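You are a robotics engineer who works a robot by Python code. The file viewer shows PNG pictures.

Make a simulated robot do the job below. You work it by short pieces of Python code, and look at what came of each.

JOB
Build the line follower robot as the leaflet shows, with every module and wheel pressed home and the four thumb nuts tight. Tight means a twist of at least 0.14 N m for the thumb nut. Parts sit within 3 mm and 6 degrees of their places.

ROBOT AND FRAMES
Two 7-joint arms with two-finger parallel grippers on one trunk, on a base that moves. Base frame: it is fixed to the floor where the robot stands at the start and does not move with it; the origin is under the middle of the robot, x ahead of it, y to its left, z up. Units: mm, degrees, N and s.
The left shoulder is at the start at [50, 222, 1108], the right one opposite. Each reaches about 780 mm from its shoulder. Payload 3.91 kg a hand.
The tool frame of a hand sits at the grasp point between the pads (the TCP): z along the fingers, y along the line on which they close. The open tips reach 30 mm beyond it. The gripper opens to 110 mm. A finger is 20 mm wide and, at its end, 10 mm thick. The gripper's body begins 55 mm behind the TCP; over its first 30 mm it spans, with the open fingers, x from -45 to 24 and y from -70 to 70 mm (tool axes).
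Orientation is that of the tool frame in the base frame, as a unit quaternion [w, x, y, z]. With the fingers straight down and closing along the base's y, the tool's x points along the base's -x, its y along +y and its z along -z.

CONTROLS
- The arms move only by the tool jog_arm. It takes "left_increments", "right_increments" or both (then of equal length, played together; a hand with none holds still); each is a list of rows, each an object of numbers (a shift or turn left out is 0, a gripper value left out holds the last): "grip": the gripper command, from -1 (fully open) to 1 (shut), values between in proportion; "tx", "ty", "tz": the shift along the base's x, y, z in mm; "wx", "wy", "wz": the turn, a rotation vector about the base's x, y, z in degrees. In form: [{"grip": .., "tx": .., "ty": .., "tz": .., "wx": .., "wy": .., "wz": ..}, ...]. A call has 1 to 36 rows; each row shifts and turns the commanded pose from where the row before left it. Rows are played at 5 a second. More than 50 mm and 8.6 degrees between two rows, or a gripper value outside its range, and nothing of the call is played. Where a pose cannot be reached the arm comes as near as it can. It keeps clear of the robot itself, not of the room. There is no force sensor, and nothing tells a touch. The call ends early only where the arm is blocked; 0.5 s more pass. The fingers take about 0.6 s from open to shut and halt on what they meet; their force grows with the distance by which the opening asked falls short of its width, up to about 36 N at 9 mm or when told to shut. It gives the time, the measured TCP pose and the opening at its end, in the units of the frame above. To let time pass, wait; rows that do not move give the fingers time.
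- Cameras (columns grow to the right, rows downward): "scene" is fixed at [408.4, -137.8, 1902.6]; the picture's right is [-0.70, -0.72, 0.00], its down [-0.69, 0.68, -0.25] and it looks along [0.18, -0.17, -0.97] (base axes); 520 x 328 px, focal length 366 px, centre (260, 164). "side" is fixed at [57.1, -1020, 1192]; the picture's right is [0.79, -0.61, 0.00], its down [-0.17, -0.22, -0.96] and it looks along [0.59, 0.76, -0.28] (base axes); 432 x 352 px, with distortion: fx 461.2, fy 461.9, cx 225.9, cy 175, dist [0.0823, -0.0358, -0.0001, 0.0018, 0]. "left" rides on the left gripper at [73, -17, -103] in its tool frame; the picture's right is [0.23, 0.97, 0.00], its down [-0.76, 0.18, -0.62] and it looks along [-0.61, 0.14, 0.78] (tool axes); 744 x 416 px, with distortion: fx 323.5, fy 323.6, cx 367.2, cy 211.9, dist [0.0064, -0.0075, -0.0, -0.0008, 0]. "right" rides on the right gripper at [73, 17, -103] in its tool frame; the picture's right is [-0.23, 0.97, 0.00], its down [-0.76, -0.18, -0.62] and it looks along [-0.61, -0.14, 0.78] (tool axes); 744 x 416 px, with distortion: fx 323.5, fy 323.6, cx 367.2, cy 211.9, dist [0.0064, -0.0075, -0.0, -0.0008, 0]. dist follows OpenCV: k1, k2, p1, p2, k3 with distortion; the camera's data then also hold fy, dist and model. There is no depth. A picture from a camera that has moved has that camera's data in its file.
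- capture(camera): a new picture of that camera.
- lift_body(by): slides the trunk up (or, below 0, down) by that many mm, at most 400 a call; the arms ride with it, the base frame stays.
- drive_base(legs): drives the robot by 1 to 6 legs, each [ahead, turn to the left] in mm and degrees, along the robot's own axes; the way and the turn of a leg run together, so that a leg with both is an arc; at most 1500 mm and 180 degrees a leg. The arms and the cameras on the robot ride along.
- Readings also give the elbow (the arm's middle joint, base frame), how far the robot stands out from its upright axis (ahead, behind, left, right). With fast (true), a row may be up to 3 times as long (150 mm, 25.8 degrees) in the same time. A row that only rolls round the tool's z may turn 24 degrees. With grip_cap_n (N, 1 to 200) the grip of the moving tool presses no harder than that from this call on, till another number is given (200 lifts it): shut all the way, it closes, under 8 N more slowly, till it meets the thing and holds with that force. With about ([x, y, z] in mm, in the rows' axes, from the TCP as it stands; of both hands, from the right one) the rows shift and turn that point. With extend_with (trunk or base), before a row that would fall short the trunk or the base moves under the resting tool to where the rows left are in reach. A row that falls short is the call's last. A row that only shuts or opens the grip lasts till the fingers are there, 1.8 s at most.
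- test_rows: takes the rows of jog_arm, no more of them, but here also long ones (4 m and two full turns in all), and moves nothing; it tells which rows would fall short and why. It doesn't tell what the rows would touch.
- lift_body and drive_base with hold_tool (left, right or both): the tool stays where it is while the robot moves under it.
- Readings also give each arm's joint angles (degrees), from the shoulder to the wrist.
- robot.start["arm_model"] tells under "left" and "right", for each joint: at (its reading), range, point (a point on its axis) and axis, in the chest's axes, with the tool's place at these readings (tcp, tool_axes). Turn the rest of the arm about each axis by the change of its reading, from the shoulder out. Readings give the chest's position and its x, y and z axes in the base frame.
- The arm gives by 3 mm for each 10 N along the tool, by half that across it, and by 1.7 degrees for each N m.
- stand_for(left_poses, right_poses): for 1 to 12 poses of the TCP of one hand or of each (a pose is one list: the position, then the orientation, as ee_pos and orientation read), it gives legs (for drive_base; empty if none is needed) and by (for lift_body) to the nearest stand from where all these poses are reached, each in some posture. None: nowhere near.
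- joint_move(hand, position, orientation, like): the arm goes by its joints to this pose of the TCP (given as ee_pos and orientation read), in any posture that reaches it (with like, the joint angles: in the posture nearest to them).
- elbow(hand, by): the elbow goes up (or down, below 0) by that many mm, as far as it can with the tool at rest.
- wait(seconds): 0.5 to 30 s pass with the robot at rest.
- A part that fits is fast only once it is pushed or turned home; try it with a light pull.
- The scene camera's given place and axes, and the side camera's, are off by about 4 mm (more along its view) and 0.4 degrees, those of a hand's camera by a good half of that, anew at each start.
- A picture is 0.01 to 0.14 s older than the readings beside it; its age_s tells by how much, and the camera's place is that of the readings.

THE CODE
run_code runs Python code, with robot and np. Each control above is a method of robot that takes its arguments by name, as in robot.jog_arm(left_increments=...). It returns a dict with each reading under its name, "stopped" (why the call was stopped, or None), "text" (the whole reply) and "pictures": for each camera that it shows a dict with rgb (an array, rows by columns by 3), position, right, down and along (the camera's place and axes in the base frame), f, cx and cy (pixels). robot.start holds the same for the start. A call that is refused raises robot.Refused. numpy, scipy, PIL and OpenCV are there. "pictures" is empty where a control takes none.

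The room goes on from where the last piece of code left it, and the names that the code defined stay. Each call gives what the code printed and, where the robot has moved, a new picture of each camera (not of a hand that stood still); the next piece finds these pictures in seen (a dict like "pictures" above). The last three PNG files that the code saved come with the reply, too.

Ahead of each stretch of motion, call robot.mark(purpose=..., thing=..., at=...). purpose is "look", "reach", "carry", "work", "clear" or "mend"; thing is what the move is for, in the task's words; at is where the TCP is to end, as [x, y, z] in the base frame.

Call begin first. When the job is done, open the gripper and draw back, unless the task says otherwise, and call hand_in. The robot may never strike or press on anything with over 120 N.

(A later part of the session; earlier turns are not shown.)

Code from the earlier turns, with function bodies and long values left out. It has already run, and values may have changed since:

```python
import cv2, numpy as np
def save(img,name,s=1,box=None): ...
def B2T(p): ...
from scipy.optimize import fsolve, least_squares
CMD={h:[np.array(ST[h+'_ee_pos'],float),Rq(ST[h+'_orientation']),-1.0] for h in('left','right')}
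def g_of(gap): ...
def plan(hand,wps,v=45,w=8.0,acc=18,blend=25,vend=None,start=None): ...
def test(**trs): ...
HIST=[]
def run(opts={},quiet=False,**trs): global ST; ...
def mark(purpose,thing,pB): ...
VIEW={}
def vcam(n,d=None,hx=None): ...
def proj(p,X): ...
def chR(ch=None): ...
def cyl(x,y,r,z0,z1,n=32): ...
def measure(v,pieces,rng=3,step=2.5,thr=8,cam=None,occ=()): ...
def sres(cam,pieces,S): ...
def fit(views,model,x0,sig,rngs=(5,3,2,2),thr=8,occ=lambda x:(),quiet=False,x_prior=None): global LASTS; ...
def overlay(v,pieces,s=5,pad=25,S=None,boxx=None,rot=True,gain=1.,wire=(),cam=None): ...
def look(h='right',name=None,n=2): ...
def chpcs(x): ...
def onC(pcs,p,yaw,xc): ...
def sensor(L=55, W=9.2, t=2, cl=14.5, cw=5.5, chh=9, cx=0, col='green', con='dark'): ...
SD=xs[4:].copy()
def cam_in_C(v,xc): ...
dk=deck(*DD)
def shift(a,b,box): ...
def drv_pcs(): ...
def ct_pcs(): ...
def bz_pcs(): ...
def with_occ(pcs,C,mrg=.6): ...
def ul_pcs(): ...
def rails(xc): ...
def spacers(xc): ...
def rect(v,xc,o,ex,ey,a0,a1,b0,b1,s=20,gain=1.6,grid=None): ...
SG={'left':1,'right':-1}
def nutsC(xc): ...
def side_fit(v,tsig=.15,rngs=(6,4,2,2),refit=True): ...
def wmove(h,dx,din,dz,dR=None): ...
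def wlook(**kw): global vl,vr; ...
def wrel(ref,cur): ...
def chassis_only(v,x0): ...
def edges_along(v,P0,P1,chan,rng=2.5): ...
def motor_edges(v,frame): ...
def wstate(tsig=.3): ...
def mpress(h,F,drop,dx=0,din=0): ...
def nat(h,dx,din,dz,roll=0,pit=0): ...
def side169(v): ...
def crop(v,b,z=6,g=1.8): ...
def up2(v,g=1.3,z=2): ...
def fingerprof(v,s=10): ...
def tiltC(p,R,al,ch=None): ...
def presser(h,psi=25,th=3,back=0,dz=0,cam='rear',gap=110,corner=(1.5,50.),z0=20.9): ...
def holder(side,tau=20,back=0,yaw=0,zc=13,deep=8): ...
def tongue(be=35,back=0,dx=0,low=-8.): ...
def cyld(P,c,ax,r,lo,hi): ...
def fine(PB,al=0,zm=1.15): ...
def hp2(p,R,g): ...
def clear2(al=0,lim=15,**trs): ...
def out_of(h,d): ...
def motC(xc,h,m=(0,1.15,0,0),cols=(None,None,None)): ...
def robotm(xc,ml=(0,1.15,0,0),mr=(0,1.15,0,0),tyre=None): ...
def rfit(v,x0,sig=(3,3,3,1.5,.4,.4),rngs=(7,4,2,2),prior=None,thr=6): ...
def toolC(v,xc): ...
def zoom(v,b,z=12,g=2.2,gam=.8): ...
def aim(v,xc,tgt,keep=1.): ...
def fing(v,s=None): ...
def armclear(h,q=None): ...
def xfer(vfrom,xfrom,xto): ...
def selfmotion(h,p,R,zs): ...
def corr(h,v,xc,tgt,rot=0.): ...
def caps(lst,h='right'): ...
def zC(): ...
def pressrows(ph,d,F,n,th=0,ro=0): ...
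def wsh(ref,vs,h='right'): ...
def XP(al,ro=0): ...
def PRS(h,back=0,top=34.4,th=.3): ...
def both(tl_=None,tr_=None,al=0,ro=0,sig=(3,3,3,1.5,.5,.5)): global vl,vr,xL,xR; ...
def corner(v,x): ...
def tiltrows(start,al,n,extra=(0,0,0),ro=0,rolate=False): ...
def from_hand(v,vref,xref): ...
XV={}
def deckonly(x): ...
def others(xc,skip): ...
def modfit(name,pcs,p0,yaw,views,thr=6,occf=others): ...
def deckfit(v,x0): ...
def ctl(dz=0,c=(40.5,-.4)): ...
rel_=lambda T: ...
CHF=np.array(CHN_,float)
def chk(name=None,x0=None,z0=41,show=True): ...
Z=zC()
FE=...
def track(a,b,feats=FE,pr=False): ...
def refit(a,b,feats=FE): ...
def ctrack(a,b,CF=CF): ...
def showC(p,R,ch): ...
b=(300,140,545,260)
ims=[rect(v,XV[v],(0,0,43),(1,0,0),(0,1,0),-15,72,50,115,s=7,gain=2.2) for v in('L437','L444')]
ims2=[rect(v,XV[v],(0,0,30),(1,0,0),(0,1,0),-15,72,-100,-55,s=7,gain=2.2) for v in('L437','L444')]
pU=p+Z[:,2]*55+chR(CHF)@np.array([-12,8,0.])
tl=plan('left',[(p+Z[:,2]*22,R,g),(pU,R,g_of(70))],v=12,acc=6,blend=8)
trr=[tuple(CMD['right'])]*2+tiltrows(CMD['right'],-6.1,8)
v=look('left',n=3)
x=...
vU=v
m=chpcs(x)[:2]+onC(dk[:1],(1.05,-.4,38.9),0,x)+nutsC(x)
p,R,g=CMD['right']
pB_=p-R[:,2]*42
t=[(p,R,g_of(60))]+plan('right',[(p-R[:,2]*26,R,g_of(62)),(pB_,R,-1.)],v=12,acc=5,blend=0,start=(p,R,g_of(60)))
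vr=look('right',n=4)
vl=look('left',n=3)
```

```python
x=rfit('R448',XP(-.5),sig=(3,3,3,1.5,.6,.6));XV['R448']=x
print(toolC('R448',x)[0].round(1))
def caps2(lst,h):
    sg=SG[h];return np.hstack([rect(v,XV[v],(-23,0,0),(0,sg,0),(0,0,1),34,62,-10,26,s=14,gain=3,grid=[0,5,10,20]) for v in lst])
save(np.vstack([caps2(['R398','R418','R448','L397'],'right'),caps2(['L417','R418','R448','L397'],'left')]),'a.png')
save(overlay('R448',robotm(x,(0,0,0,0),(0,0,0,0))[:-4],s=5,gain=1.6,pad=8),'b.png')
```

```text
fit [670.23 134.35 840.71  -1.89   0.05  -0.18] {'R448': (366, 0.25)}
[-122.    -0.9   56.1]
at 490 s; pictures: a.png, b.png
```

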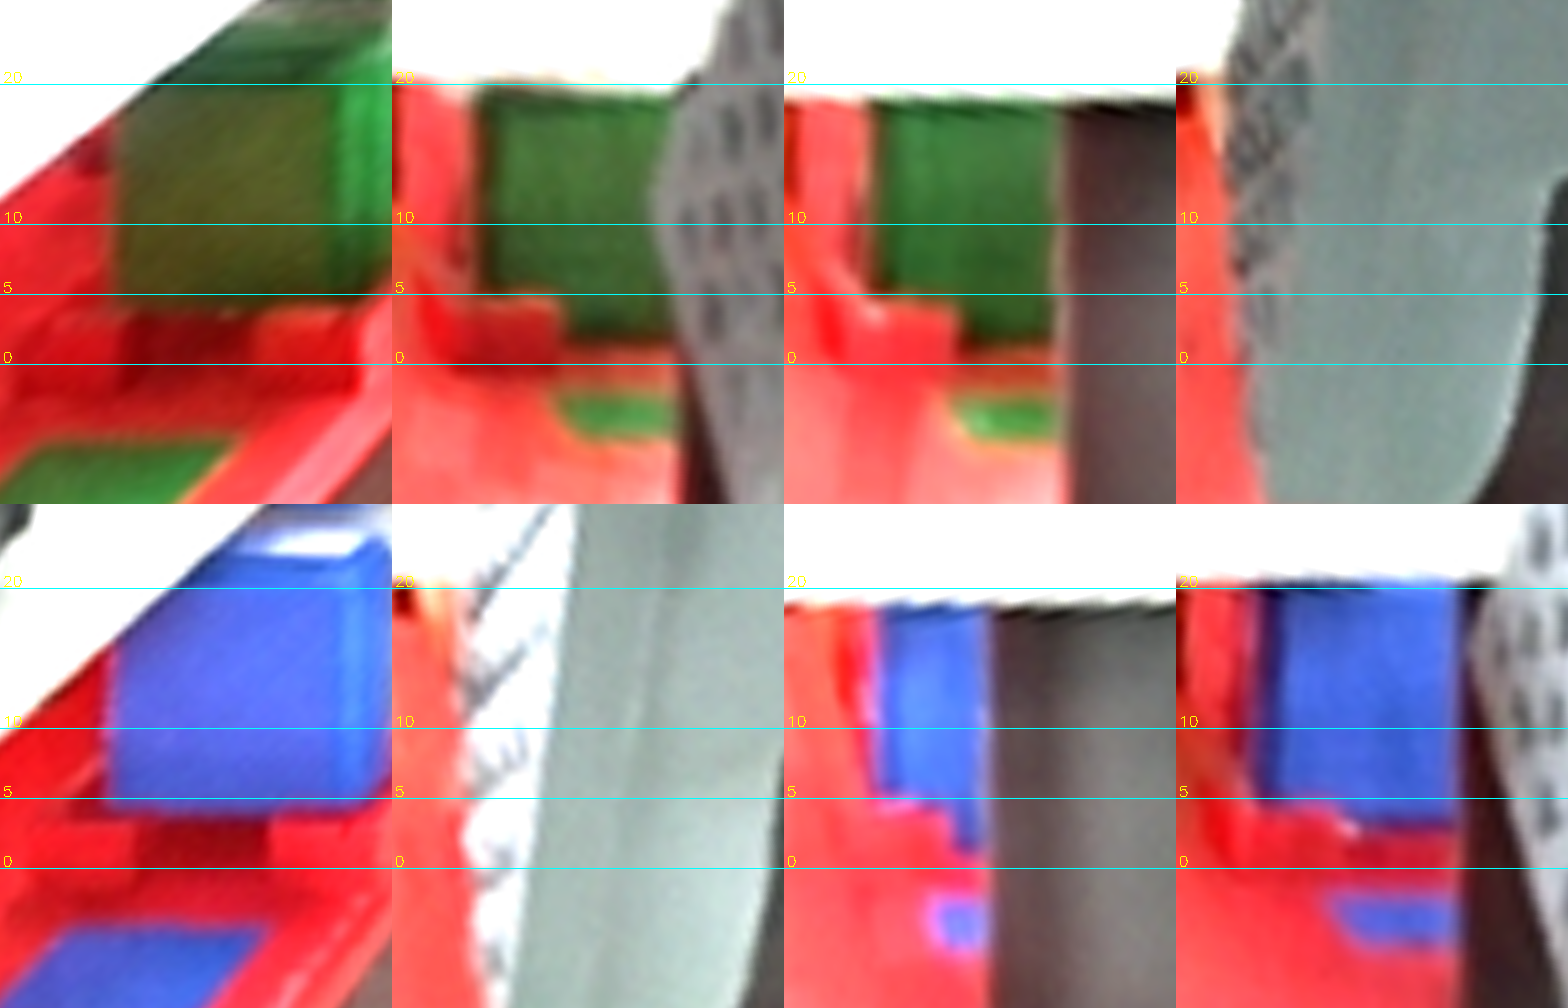

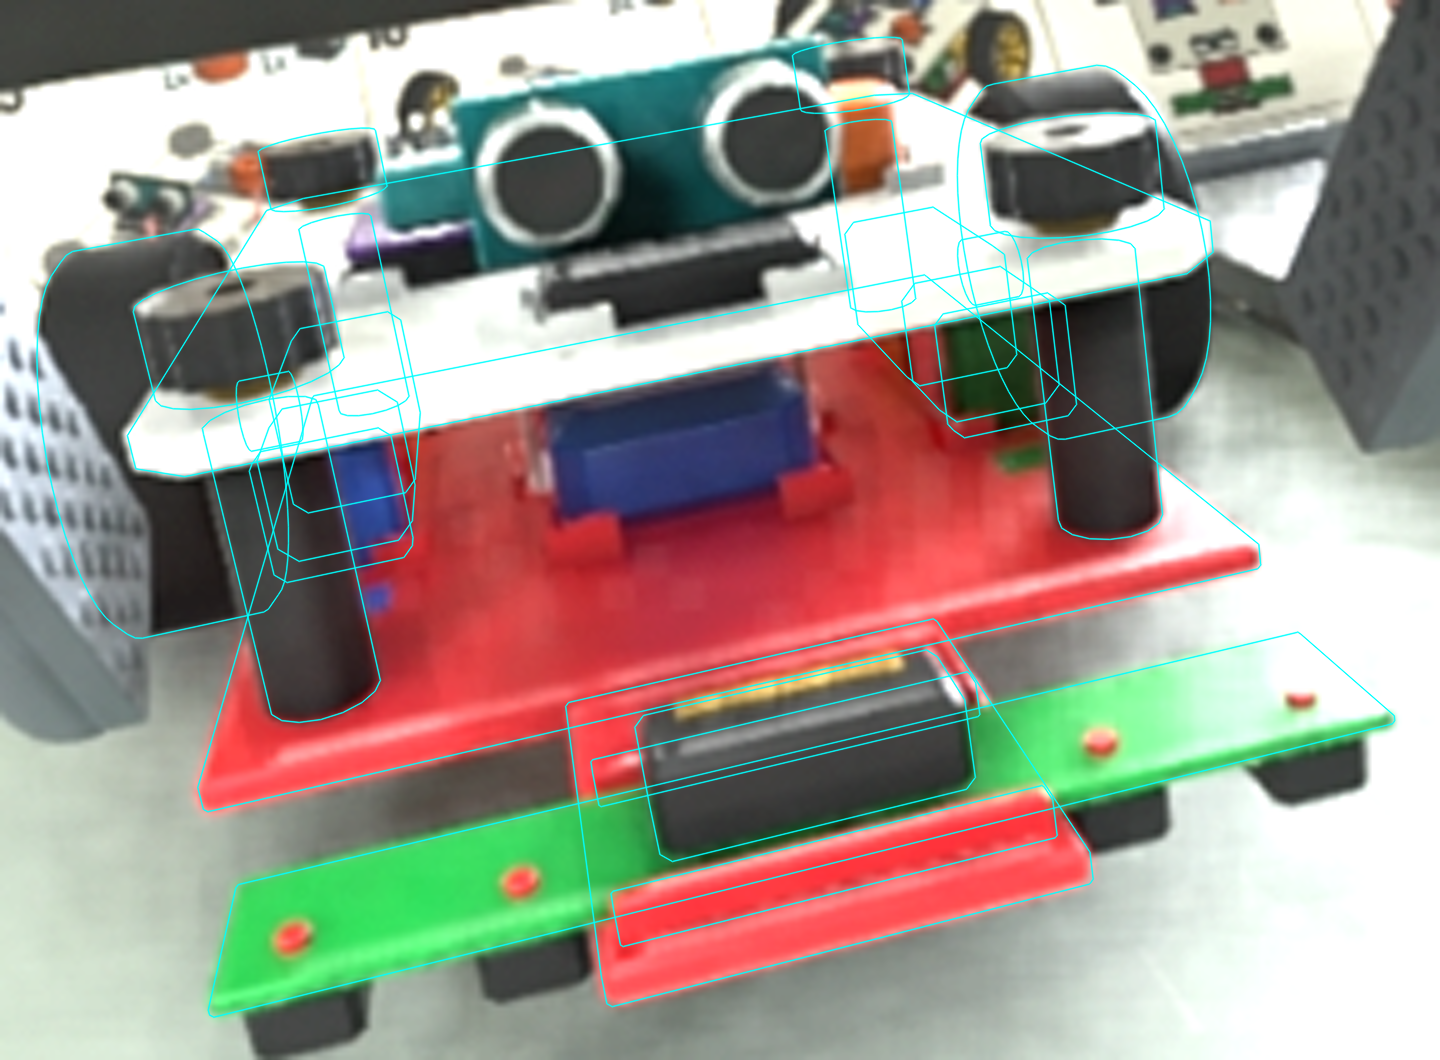

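```python
XV['L449']=refit('L441','L446') if False else XV['L446'].copy()
XV['L449']=refit('L444','L449',[f for f in FE if f[0][:2] not in((59.1,-50.2),(-57,50.2),(-23,7))]+[((59.1,50.2,51),9),((40,-29,42),0)])
ctrack('L444','L449')
for nm,pc,c,y in(('ctrl',ct_pcs(),(40.4,-.5,40),90),('driver',drv_pcs(),(-7.9,23.6,39.5),0),('buzz',bz_pcs(),(-8,-30.4,39.5),0),('ultra',ul_pcs(),(-55.9,-.4,39.5),0)):
    modfit(nm,pc,c,y,['L449']);modfit(nm,pc,c,y,['L449','R448'])
for i in range(153,min(len(HIST),176)):
    c,r=HIST[i];pe=np.array(r['right_ee_pos']);pl=np.array(r['left_ee_pos'])
    print(i,r['time_s'],'R',B2T(pe).round(1),(B2T(pe)-B2T(c['right'][0])).round(1),r['right_finger_gap'],'| L',B2T(pl).round(1),(B2T(pl)-B2T(c['left'][0])).round(1),r['left_finger_gap'])
print([k for k in VIEW if k[1:].isdigit() and 355<int(k[1:])<399])
```

```text
L449 tool [ 48.88   3.25 133.57] rot [ 1.81  8.52 -0.07] tip [43.11  4.48 95.12] res 0.337
L449 px [[-0.2, -0.78], [-1.18, -0.73], [-2.06, -0.31], [0.29, -1.21], [-4.21, -1.73]]
   move [ 0.8  -0.32 -0.15]
ctrl [40.31 -1.4  40.48  0.05  2.79  0.72] {'L449': 130} res 0.15
ctrl [40.31 -1.4  40.48  0.05  2.79  0.72] {'L449': 130, 'R448': 0} res 0.15
driver [-7.99 23.8  40.32 -0.72  1.88  1.13] {'L449': 98} res 0.16
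driver [-8.57 24.37 39.06 -0.7   1.89  1.14] {'L449': 97, 'R448': 22} res 0.19
buzz [ -8.75 -30.01  37.36  -0.06   1.1    0.79] {'L449': 45} res 0.14
buzz [ -7.36 -30.51  40.02   0.21   1.52   0.38] {'L449': 44, 'R448': 11} res 0.26
ultra [-56.1   -0.79  40.78   1.82  -0.39   2.71] {'L449': 91} res 0.24
ultra [-56.59  -0.21  40.39   1.17   0.15   3.13] {'L449': 90, 'R448': 157} res 0.28
153 405.2 R [651.6 134.  978.3] [3.  0.1 2.8] 81.6 | L [551.8 137.  928.7] [0.1 0.8 1.2] 81.8
154 411.8 R [ 589.9 -434.   885.5] [-1.9 -0.6 -0.7] 81.6 | L [630.1 -11.3 888.4] [-0.1  2.2  0.2] 81.8
155 413.8 R [ 592.3 -405.7  854.9] [-0.6 -1.6 -1.1] 63.4 | L [634.1 -42.3 856.4] [1.4 0.6 0.2] 63.5
156 417.4 R [ 592.8 -325.   873.8] [-2.3  0.1  0.4] 63.2 | L [532.  221.7 866. ] [ 0.8  2.5 -0.2] 63.5
157 421.2 R [ 607.1 -355.5  873.2] [-2.6  0.3 -1. ] 77.5 | L [545.  255.3 869.1] [ 1.1  2.5 -0.9] 77.3
158 422.2 R [ 608.9 -354.   874.4] [-1.5 -0.4 -0.9] 63.2 | L [540.5 255.  870. ] [ 0.4  2.5 -0.4] 63.4
159 425.2 R [728.9  17.7 872. ] [-0.2  0.6 -0. ] 63.2 | L [734.8 248.9 871.1] [0.6 2.8 0.4] 63.4
160 426.2 R [726.7  27.4 869.7] [-2.2  0.2 -0.2] 63.2 | L [734.9 239.4 870.2] [0.6 4.  1.8] 63.4
161 426.9 R [728.7  30.6 870.2] [-0.9 -1.8  0.9] 63.2 | L [734.5 233.8 869.2] [0.4 4.1 1.3] 63.4
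162 427.8 R [728.9  36.2 869.6] [-0.8 -0.7  0.3] 63.2 | L [732.7 229.4 869.5] [-1.3  4.3  1.6] 63.4
163 428.6 R [728.8  38.2 870. ] [-1.1 -3.7  1.3] 63.2 | L [734.9 227.5 869.4] [1.2 7.3 1.7] 63.4
164 429.1 R [728.8  38.3 870. ] [-1.1 -5.7  1.8] 63.2 | L [735.  227.4 869.5] [1.2 9.3 2.3] 63.4
165 430.2 R [729.6  37.4 871.7] [-0.1  0.8  1.6] 63.2 | L [735.1 227.7 869.3] [ 1.1  1.9 -0.1] 63.4
166 431.0 R [729.5  37.1 872.2] [-0.2  1.  -0.2] 63.2 | L [733.7 227.7 872.1] [-0.2  1.1 -0.9] 63.4
167 431.6 R [729.2  37.3 874.6] [-0.2  0.2 -0.8] 63.2 | L [734.5 226.7 874.3] [ 0.4  1.8 -0.2] 63.4
168 432.5 R [727.   36.4 870.3] [-2.  -1.2  0.2] 63.2 | L [734.7 227.2 870.5] [0.2 2.  1.2] 63.4
169 433.7 R [727.5  36.8 869.3] [-2.  -1.4  2.8] 63.2 | L [735.3 226.6 870.4] [0.6 2.2 5. ] 63.4
170 434.7 R [727.7  38.1 869.5] [-1.6  0.3 -2.3] 63.2 | L [734.1 226.5 870.9] [-0.4  1.9  0. ] 63.4
171 436.4 R [728.   38.5 869. ] [-1.8 -0.4  4.3] 63.2 | L [734.2 226.4 869.8] [-0.6  2.8  6.2] 63.4
172 437.1 R [727.5  38.2 871.1] [-2.3 -0.9  7.5] 63.1 | L [734.1 226.2 870.2] [-0.7  2.3  6.6] 63.4
173 438.0 R [727.6  38.6 870.6] [-1.6 -0.2  6.3] 63.1 | L [734.2 226.6 870. ] [-0.1  2.7  6.4] 63.4
174 439.2 R [728.1  38.3 871.8] [-0.8  0.7 -0.5] 63.2 | L [734.8 227.8 871.7] [0.4 2.6 0.2] 63.4
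175 444.0 R [666.3  30.4 930.1] [-0.6  0.2 -1.6] 110.1 | L [589.4 139.2 894.3] [ 0.3  2.4 -0.9] 62.3
['L356', 'R357', 'L358', 'R359', 'L360', 'R361', 'L362', 'L363', 'R364', 'L365', 'R366', 'L367', 'R368', 'L369', 'R370', 'L371', 'R372', 'L373', 'R374', 'L375', 'R376', 'L377', 'R378', 'L379', 'R380', 'L381', 'R382', 'L383', 'R384', 'L385', 'R386', 'L387', 'R388', 'L389', 'R390', 'L391', 'R392', 'L393', 'R394', 'L395', 'R396', 'L397', 'R398']
at 490 s; pictures: none, as the robot has not moved
```

```python
def dfit(v,x0,sig=(3,3,2,1.5,.25,.25)):
    return fit([v],lambda x:with_occ(chpcs(x)[:2]+onC(dk[:1],(1.05,-.4,38.9),0,x)+[(p[0],'dark') for p in onC([(cyl(px,py,10.3,41.5,51,24),None) for px in(-57,59.1) for py in(-50.2,50.2)],(0,0,0),0,x)],vcam(v)['position'],.2),x0,sig,rngs=(5,3,2,2),thr=6)
x0=XV['L446'].copy();x0[4:]=[0,-.2];XV['L449']=dfit('L449',x0)
for nm,pc,c,y in(('ctrl',ct_pcs(),(40.4,-.5,40),90),('driver',drv_pcs(),(-7.9,23.6,39.5),0),('buzz',bz_pcs(),(-8,-30.4,39.5),0),('ultra',ul_pcs(),(-55.9,-.4,39.5),0)):
    modfit(nm,pc,c,y,['L449','R448'])
for k in VIEW:
    if k[1:].isdigit() and 362<=int(k[1:])<=396 and k[0] in 'LR': print(k,B2T(VIEW[k]['P']).round(1),B2T(VIEW[k]['cmd'][0]).round(1),end=' | ')
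```

```text
fit [669.3  133.8  840.89  -2.12  -0.76  -1.28] {'L449': (310, 0.25)}
ctrl [40.72 -1.34 40.92  0.21  1.77  1.87] {'L449': 131, 'R448': 0} res 0.15
driver [-7.93 23.84 39.01 -0.31  0.69  0.81] {'L449': 98, 'R448': 23} res 0.20
buzz [ -7.07 -30.6   40.02   0.21   0.4   -0.02] {'L449': 44, 'R448': 13} res 0.22
ultra [-55.62  -0.36  40.27   0.68   0.03   2.71] {'L449': 88, 'R448': 160} res 0.31
L362 [544.1 255.4 869.3] [543.9 252.7 870. ] | L363 [540.1 255.6 869.7] [540.1 252.5 870.4] | R364 [ 608.5 -353.9  874.2] [ 610.4 -353.6  875.3] | L365 [734.2 248.8 870.8] [734.2 246.1 870.7] | R366 [729.7  16.9 871.8] [729.1  17.1 872. ] | L367 [734.3 239.6 869.3] [734.3 235.4 868.4] | R368 [727.   26.9 869.5] [728.9  27.2 869.9] | L369 [733.9 234.7 869.3] [734.1 229.6 867.9] | R370 [728.8  30.6 869.3] [729.6  32.4 869.3] | L371 [733.4 230.7 869.4] [733.9 225.1 867.9] | R372 [729.1  35.9 869.7] [729.7  36.9 869.3] | L373 [733.8 228.  869.1] [733.8 220.1 867.7] | R374 [729.2  38.2 869.7] [729.9  41.9 868.7] | L375 [733.7 228.2 869.5] [733.7 218.  867.2] | R376 [729.3  38.4 869.7] [729.9  44.  868.2] | L377 [734.1 228.8 868.6] [733.9 225.8 869.4] | R378 [729.2  37.3 870.5] [729.7  36.6 870.1] | L379 [733.3 227.5 871.3] [734.  226.5 873. ] | R380 [729.5  36.6 871.2] [729.7  36.1 872.4] | L381 [734.  227.4 873.7] [734.1 224.9 874.5] | R382 [729.4  36.4 874.5] [729.4  37.1 875.4] | L383 [734.2 228.  869.9] [734.5 225.2 869.3] | R384 [727.3  36.4 870.7] [728.9  37.6 870.1] | L385 [734.  227.3 869.4] [734.7 224.5 865.4] | R386 [728.4  36.8 869.5] [729.5  38.2 866.5] | L387 [733.6 227.2 870.9] [734.6 224.6 870.9] | R388 [727.4  37.4 870.2] [729.3  37.8 871.8] | L389 [734.  226.5 870.2] [734.8 223.7 863.6] | R390 [727.8  38.4 868.9] [729.7  38.9 864.7] | L391 [733.9 226.8 869.5]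 [734.8 223.9 863.6] | R392 [727.6  38.2 870.6] [729.8  39.1 863.6] | L393 [733.1 227.8 869.8] [734.3 224.  863.6] | R394 [727.5  37.9 870.9] [729.2  38.8 864.3] | L395 [733.5 227.7 870.5] [734.5 225.2 871.5] | R396 [728.8  37.9 871.2] [728.9  37.6 872.3] |
at 490 s; pictures: none, as the robot has not moved
```

```python
for P in ul_pcs(): print((P[0]+[-55.9,-.4,38.9]).min(0).round(1),(P[0]+[-55.9,-.4,38.9]).max(0).round(1))
xf=(ul_pcs()[0][0][:,0].min()-55.9)
save(np.vstack([rect(v,XV[v],(xf,0,0),(0,-1,0),(0,0,1),-34,34,32,52,s=18,gain=1.7,grid=[38.9,45.5]) for v in('L397','R418','R448')]),'a.png')
save(np.vstack([np.hstack([np.rot90(VIEW[a]['rgb'],2),np.rot90(VIEW[b]['rgb'],2)]) for a,b in(('L371','R372'),('L375','R376'),('L377','R378'))]).copy(),'b.png')
```

```text
[-64.9 -16.4  38.9] [-46.9  15.6  45.8]
[-53.3 -22.9  45.8] [-50.2  22.1  65.9]
[-63.6   4.6  48. ] [-53.3  20.6  64. ]
[-63.6 -21.4  48. ] [-53.3  -5.4  64. ]
[-63.6   6.4  49.8] [-63.6  18.8  62.2]
[-63.6 -19.6  49.8] [-63.6  -7.2  62.2]
[-63.9 -15.4  45.8] [-60.9  14.6  45.8]
at 490 s; pictures: a.png, b.png
```

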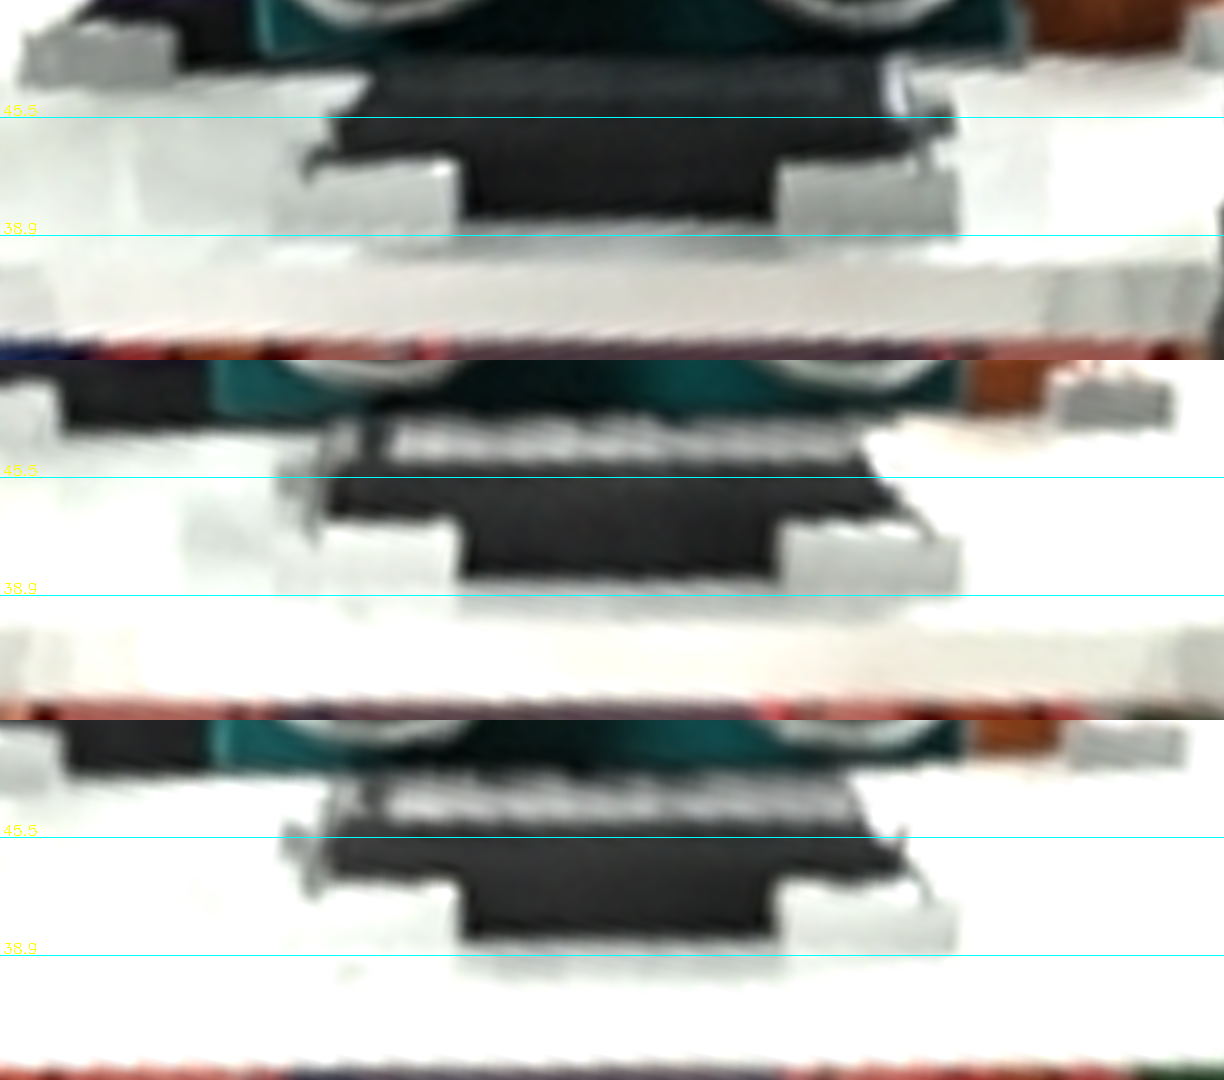

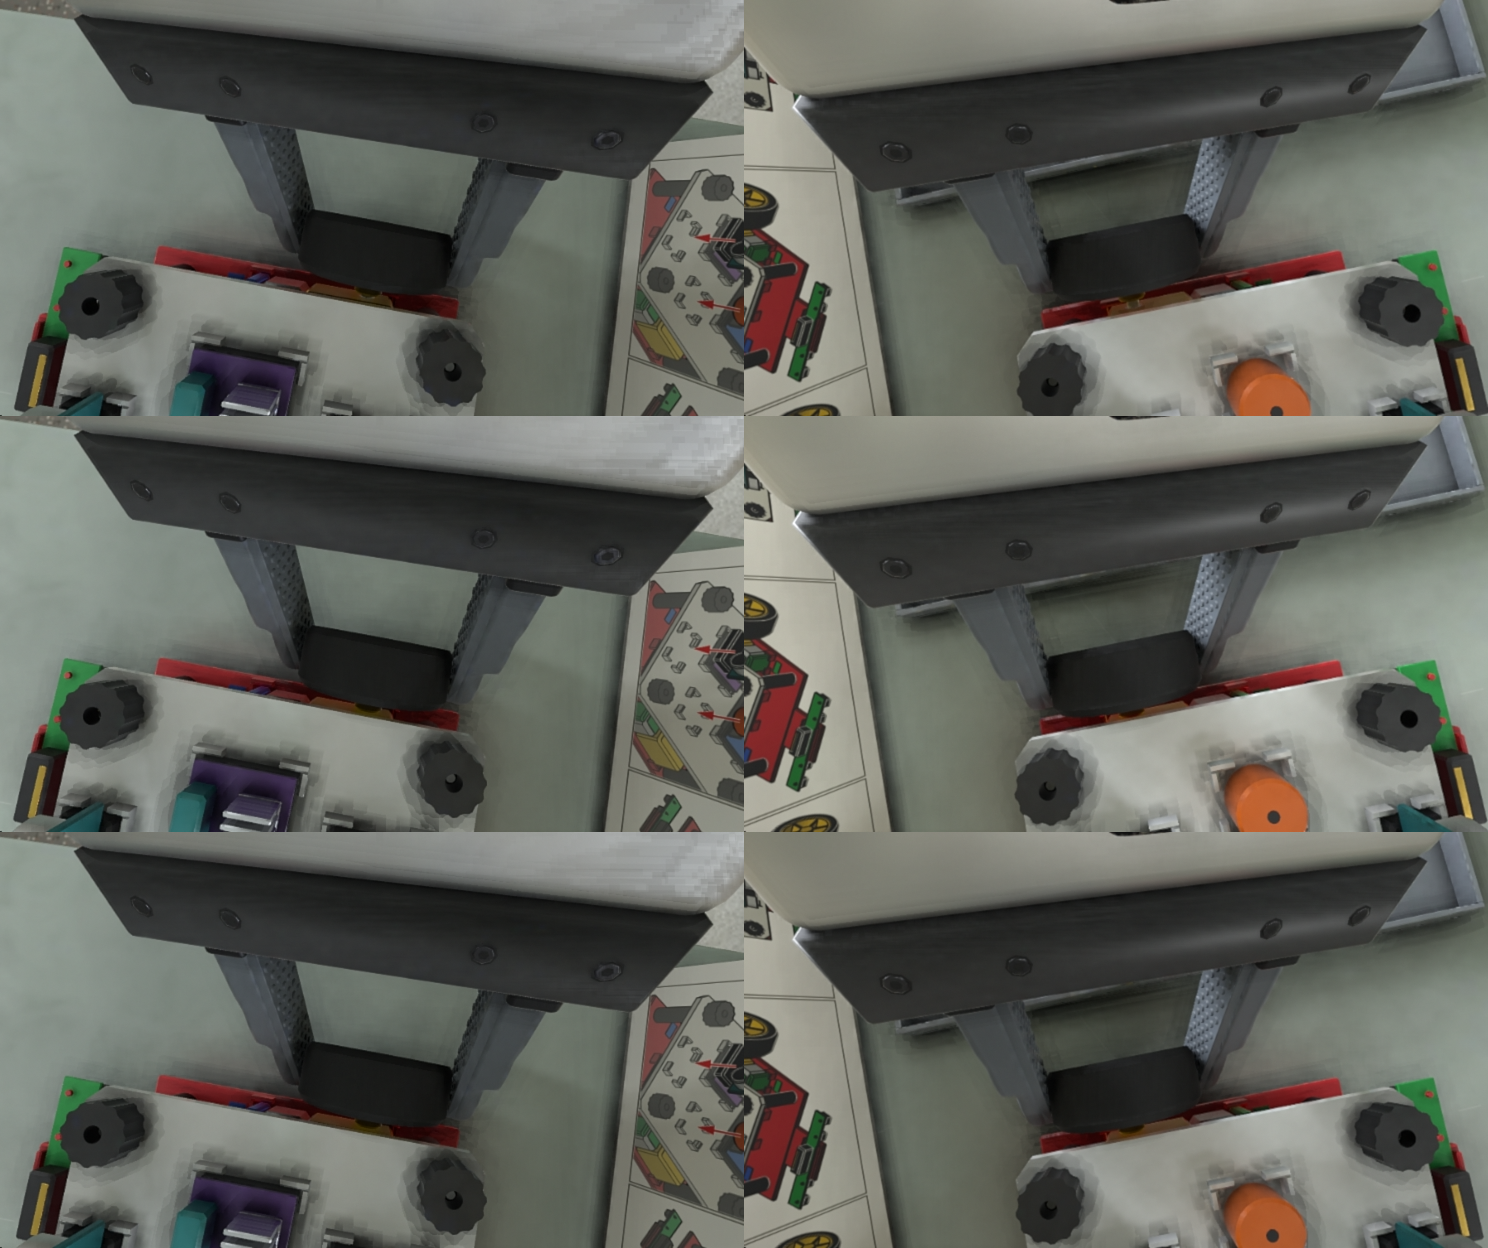

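```python
Ls=('L369','L371','L373','L375','L377','L381','L389','L395');Rs=('R370','R372','R374','R376','R378','R382','R390','R396')
bl=(340,92,450,145);br=(290,90,400,143)
def lab(im,t): im=im.copy();cv2.putText(im,t,(5,22),0,.7,(255,255,0),2);return im
A=[lab(np.rot90(zoom(v,bl,z=6,g=3,gam=.8),2),v) for v in Ls];B=[lab(np.rot90(zoom(v,br,z=6,g=3,gam=.8),2),v) for v in Rs]
save(np.vstack([np.hstack([A[i],B[i]]) for i in range(4)]),'a.png');save(np.vstack([np.hstack([A[i],B[i]]) for i in range(4,8)]),'b.png')
```

```text
at 490 s; pictures: a.png, b.png
```

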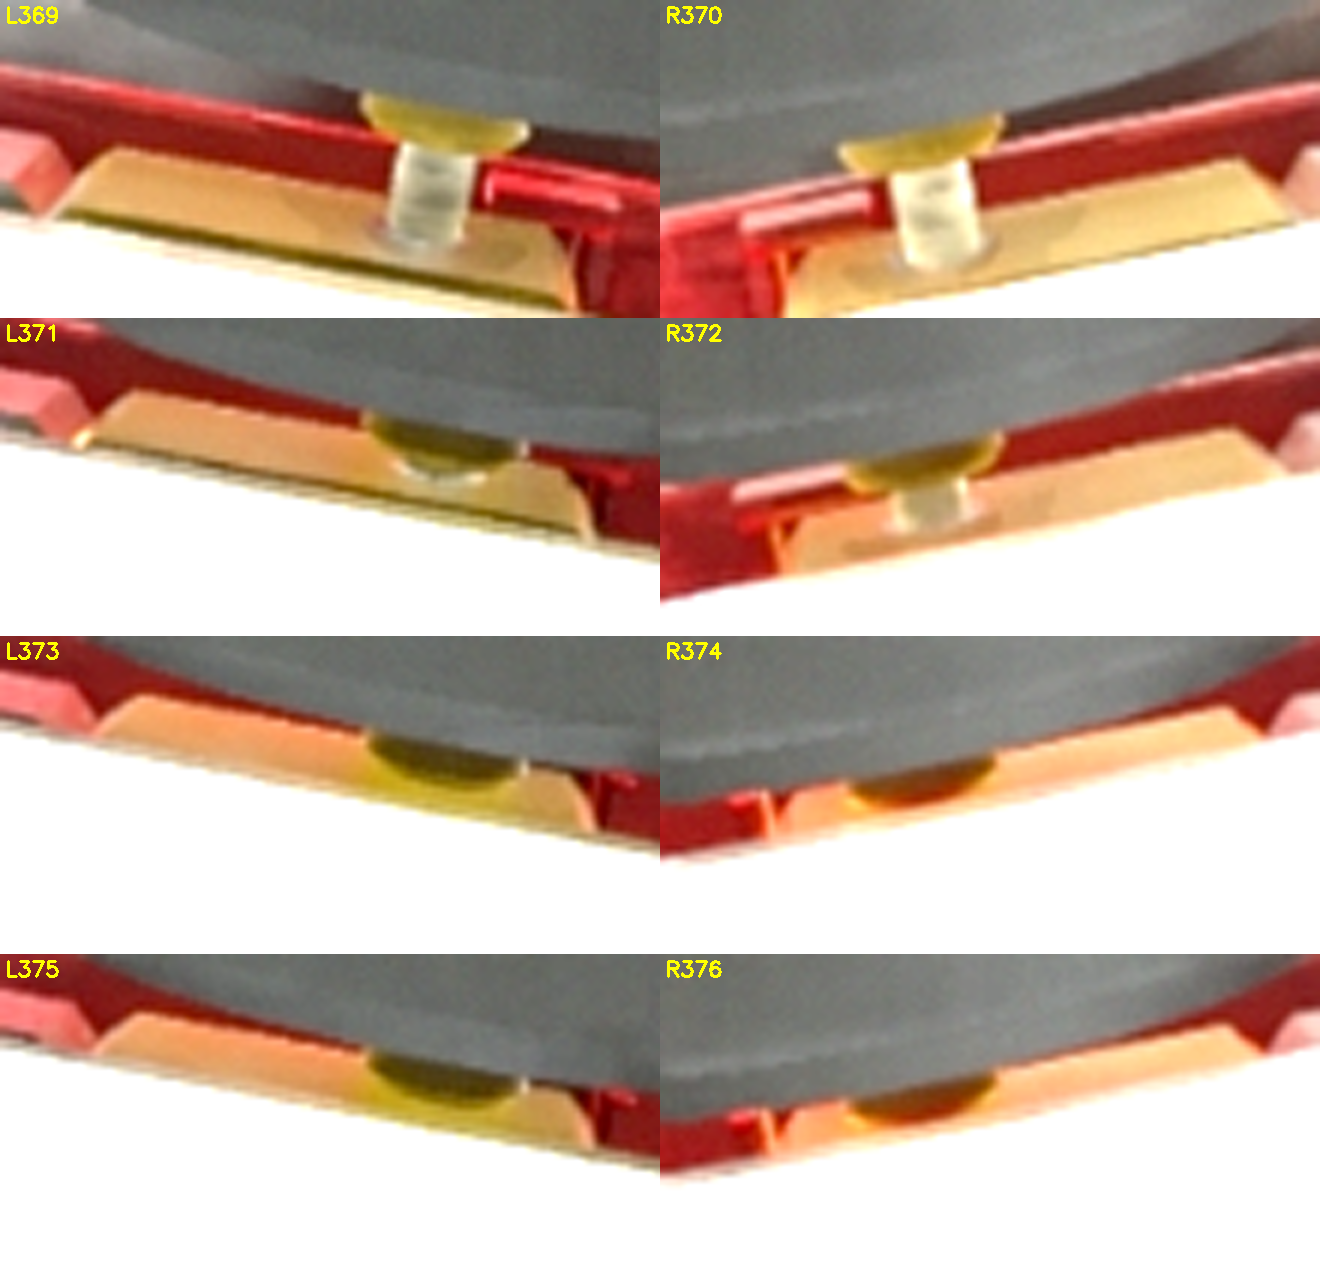

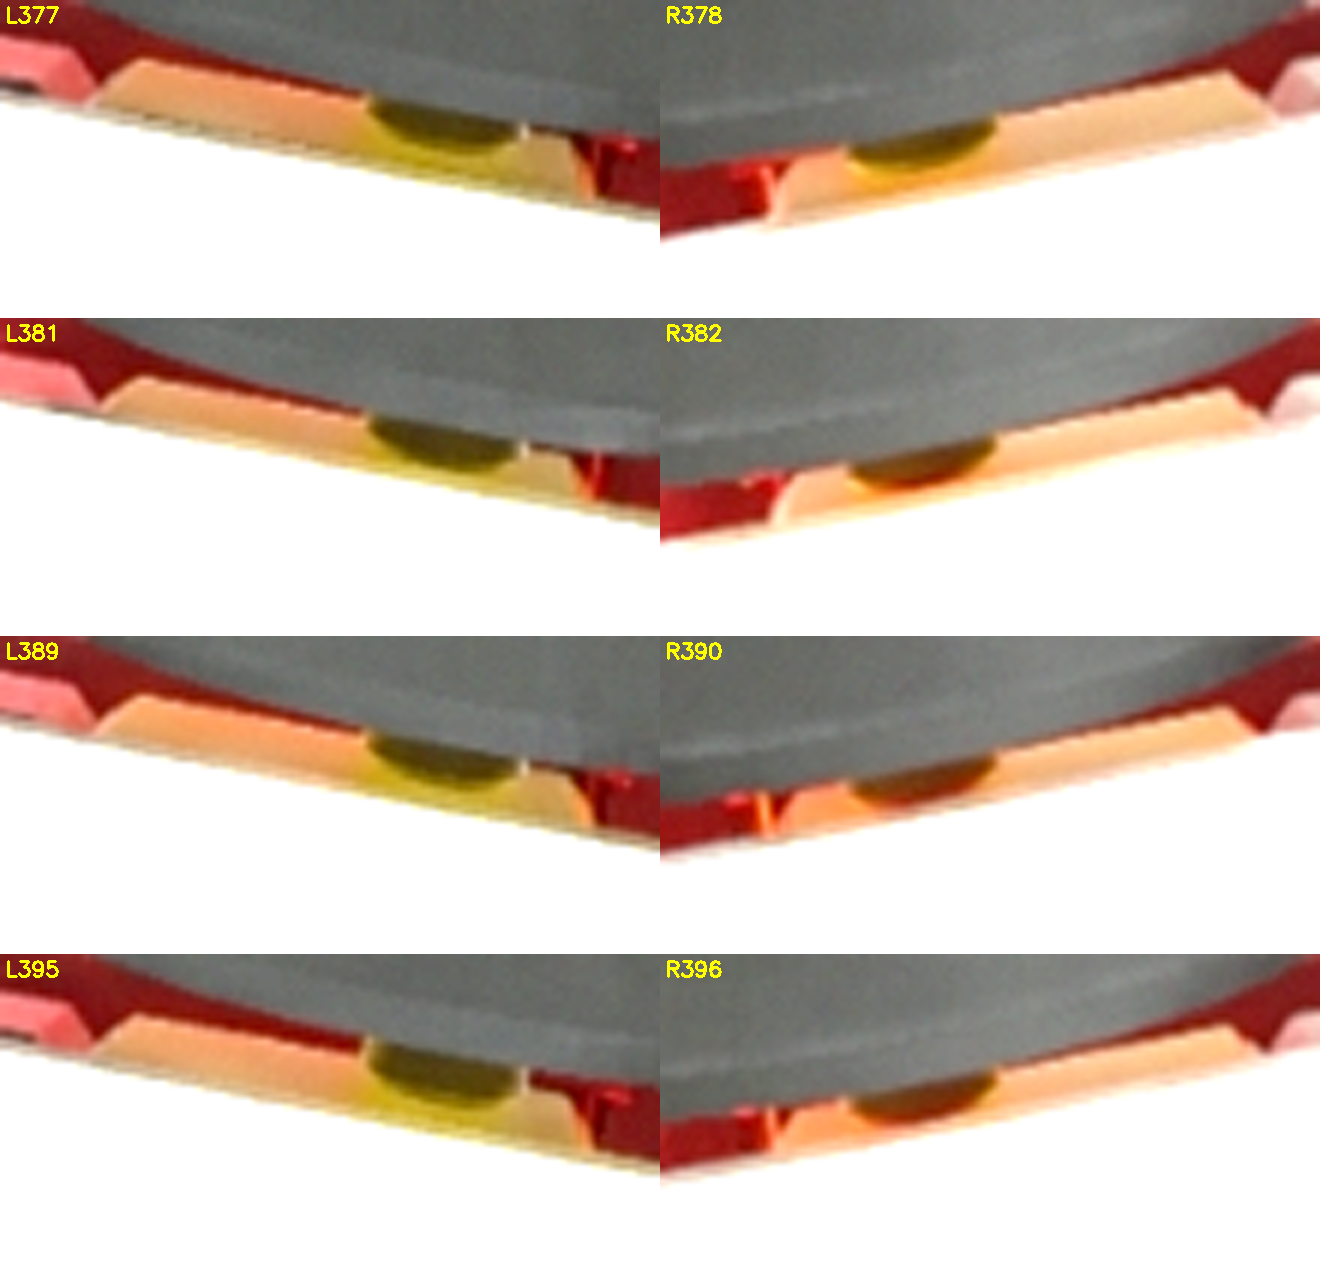

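```python
def wfit(h,views):
    cams={v:vcam(v) for v in views};x=np.zeros(3)
    def md(x,v): return [motC(XV[v],h,(x[0],x[1],x[2],0))[3]]
    for rg in(4,2,2):
        S={}
        for v in views:
            oth=[(p[0],None) for p in chpcs(XV[v])[:2]+onC(dk[:1],(1.05,-.4,38.9),0,XV[v])+spacers(XV[v])+nutsC(XV[v])]
            S[v]=measure(v,with_occ(md(x,v)+oth,cams[v]['position'],.4)[:1],rg,thr=8)
        def res(x): return np.concatenate([sres(cams[v],md(x,v),S[v])/.5 for v in views if S[v]]+[x/[3,.5,2]])
        x=least_squares(res,x,loss='cauchy',f_scale=1.2).x
    print(h,x.round(2),{v:len(S[v]) for v in views},'res %.2f'%np.median(np.abs(res(x)*.5)));return x,md,S
for h,vs in(('right',['R448']),('right',['L444']),('right',['L435']),('left',['R448']),('left',['L449']),('left',['L435']),('left',['L429']),('left',['R448','L449','L429','L435']),('right',['R448','L444','L435'])):
    try: wfit(h,vs)
    except Exception as e: print(h,vs,e)
# reference: wheels under the 40 N press
for h,v in(('left','L375'),('right','R376')):
    if v not in XV: XV[v]=dfit(v,np.r_[704.7,133.4,840.6,-1.8,0,.2])
    print(v,XV[v].round(2));wfit(h,[v])
```

```text
right [-0.41 -1.05 -0.57] {'R448': 28} res 0.35
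right [ 0.51 -1.42 -0.89] {'L444': 16} res 0.08
right [ 0.42 -0.16 -0.19] {'L435': 3} res 0.15
left [ 0.42 -0.36  0.  ] {'R448': 21} res 0.30
left [-1.73  1.91  2.02] {'L449': 32} res 0.12
left [-0.02  0.02  2.03] {'L435': 33} res 0.08
left [1.41 0.76 0.17] {'L429': 46} res 0.23
left [ 1.24 -1.2  -1.18] {'R448': 19, 'L449': 31, 'L429': 38, 'L435': 35} res 0.38
right [ 0.01 -1.   -0.05] {'R448': 27, 'L444': 16, 'L435': 4} res 0.29
fit [704.47 133.73 839.9   -2.26   0.23   0.34] {'L375': (320, 0.55)}
L375 [704.47 133.73 839.9   -2.26   0.23   0.34]
left [-0.05  8.8   0.94] {'L375': 41} res 0.41
fit [705.57 133.94 840.82  -1.51   0.1    0.25] {'R376': (328, 0.21)}
R376 [705.57 133.94 840.82  -1.51   0.1    0.25]
right [-0.15  3.75  0.01] {'R376': 43} res 0.08
at 490 s; pictures: none, as the robot has not moved
```

```python
x=dfit('L433',XV['L429'],sig=(3,3,2,1.5,.4,.4));XV['L433']=x
ims=[]
for v,sg in(('L433',1),('L417',1),('R398',-1),('R414',-1)):
    c=cam_in_C(v,XV[v]);u=proj(c,np.array([[28.7,sg*61,11.2]]))[0].round().astype(int);print(v,u,c['position'].round())
    ims.append(lab(np.rot90(zoom(v,(u[0]-30,u[1]-24,u[0]+30,u[1]+24),z=12,g=3,gam=.7),2),v))
save(np.vstack([np.hstack(ims[:2]),np.hstack(ims[2:])]),'a.png')
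print([ (k,B2T(VIEW[k]['P']).round()) for k in VIEW if k[1:].isdigit() and 410<=int(k[1:])<=433 and k[0] in 'LR'])
```

```text
fit [705.57 133.83 848.47  -1.94  -0.3    6.51] {'L433': (260, 0.23)}
L433 [468 195] [-156.  144.  107.]
L417 [469 192] [-159.  142.  106.]
R398 [271 204] [-145. -164.  113.]
R414 [264 193] [-156. -143.  110.]
[('R410', array([701.,  67., 937.])), ('L411', array([615., 138., 880.])), ('R412', array([701.,  65., 937.])), ('L413', array([615., 137., 880.])), ('R414', array([676.,  33., 942.])), ('L417', array([669., 240., 929.])), ('R418', array([592., 139., 891.])), ('L419', array([683., 218., 928.])), ('R420', array([609., 138., 862.])), ('L421', array([682., 217., 929.])), ('R422', array([610., 136., 862.])), ('L423', array([691., 204., 930.])), ('R424', array([610., 136., 862.])), ('L425', array([704., 202., 937.])), ('R426', array([616., 137., 879.])), ('L427', array([706., 201., 937.])), ('R428', array([616., 135., 880.])), ('L429', array([682., 238., 940.])), ('R430', array([614., 137., 879.])), ('L433', array([682., 238., 940.]))]
at 490 s; pictures: a.png
```

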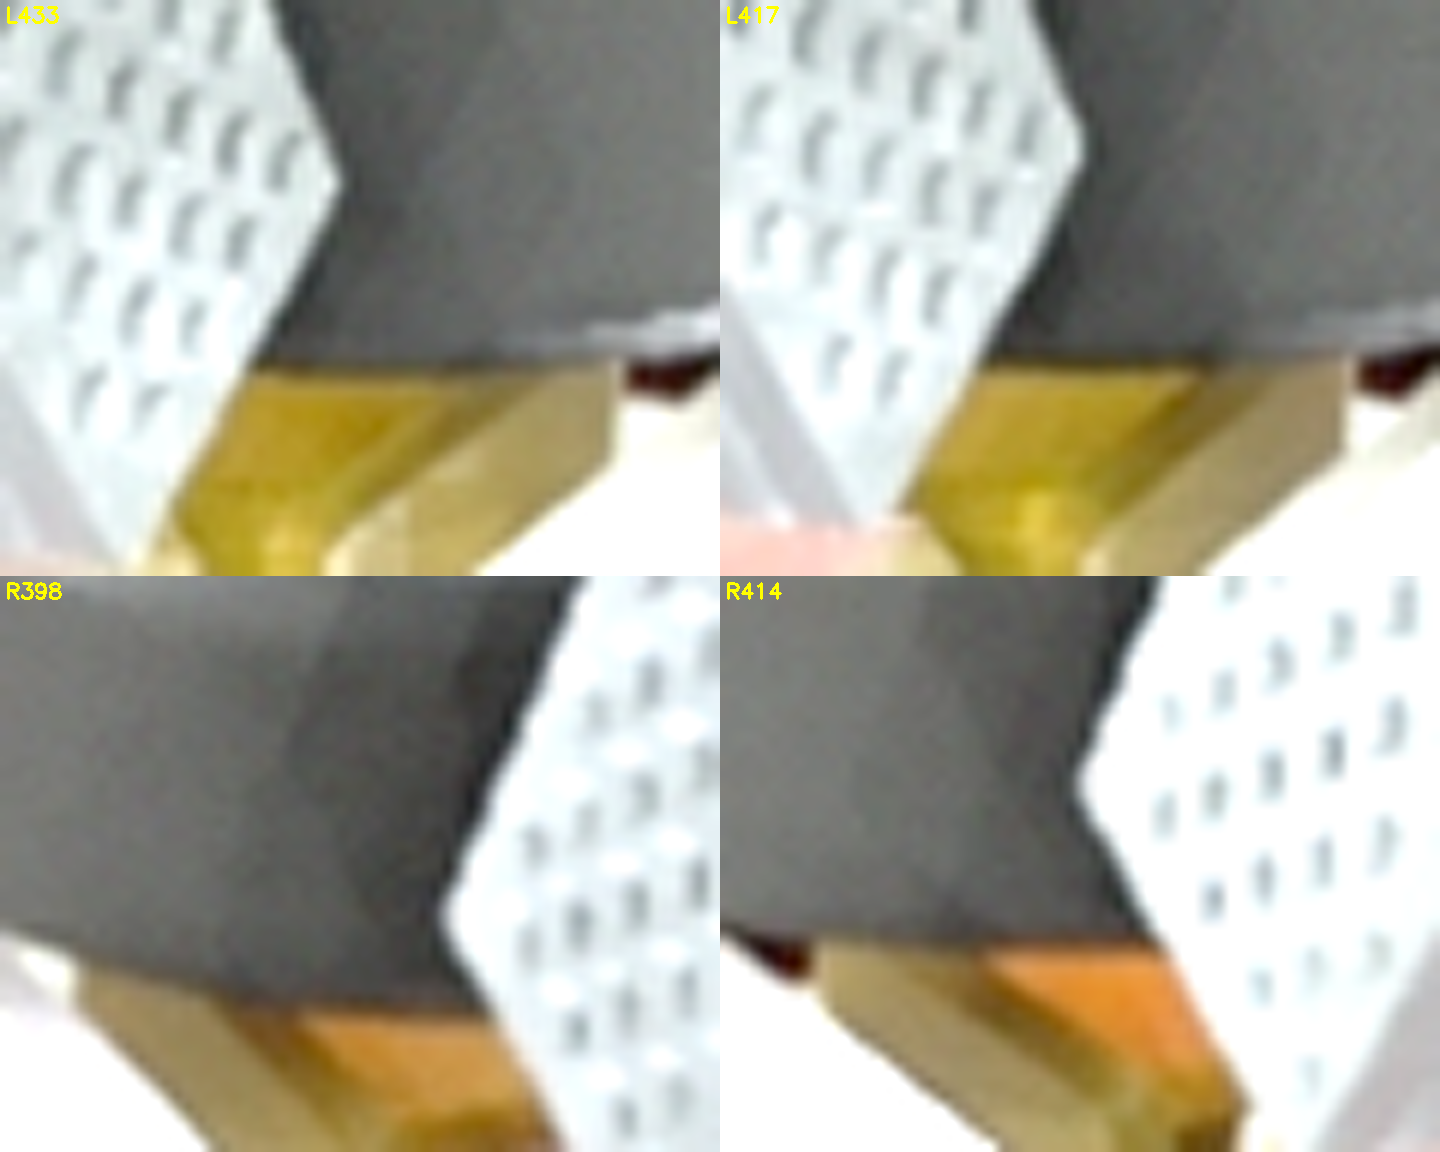

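```python
def bfit(v,x0,sig=(3,3,3,1.5,1,1)):
    def md(x):
        m=robotm(x,(0,0,0,0),(0,0,0,0))
        n0=len(chpcs(x)[:2]+onC(dk[:1],(1.05,-.4,38.9),0,x)+onC(sensor(*SD,col='green',con=None),(-105.7,0,.6),0,x)+spacers(x)+nutsC(x)+rails(x))
        m=m[:n0]+[(p[0],None) for p in m[n0:]]
        return with_occ(m,vcam(v)['position'],.2)
    return fit([v],md,x0,sig,rngs=(5,3,2,2),thr=6)
XV['R447']=bfit('R447',XV['R448']);XV['R448']=bfit('R448',XV['R448'])
XV['L413b']=bfit('L413',XV['L413']);XV['L413']=XV['L413b']
for h,v in(('left','R447'),('left','R448'),('right','R448'),('right','L413')): wfit(h,[v])
def side(v,sg,x=28.7):
    im=rect(v,XV[v],(x,0,0),(0,sg,0),(0,0,1),60,105,-26,50,s=10,gain=2.2)
    for y in(67.95,91.45): c=int((y-60)*10);cv2.line(im,(c,0),(c,im.shape[0]),(0,255,255),1)
    return lab(im,v+(' L' if sg>0 else ' R'))
save(np.hstack([side('R448',1),side('R448',-1),side('L397',-1)]),'a.png')
ims=[]
for v,h in(('R447','left'),('L413','right')):
    m=[motC(XV[v],h,(0,0,0,0))[3]]+chpcs(XV[v])[:1]+onC(dk[:1],(1.05,-.4,38.9),0,XV[v])+spacers(XV[v])
    bx=(455,125,550,255) if h=='left' else (185,125,280,255)
    ims.append(overlay(v,m,s=8,boxx=bx,gain=1.8))
save(np.hstack(ims),'b.png')
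```

```text
fit [669.64 133.89 841.22  -1.85   0.16   0.11] {'R447': (261, 0.52)}
fit [670.23 134.35 840.71  -1.89   0.05  -0.18] {'R448': (366, 0.25)}
fit [708.1  134.78 847.14  -1.75   0.16   6.22] {'L413': (282, 0.45)}
left [ 0.57 -0.1  -0.1 ] {'R447': 33} res 0.08
left [ 0.42 -0.36  0.  ] {'R448': 21} res 0.30
right [-0.4  -1.05 -0.57] {'R448': 28} res 0.35
right [ 0.78 -1.56 -3.02] {'L413': 28} res 0.50
at 490 s; pictures: a.png, b.png
```

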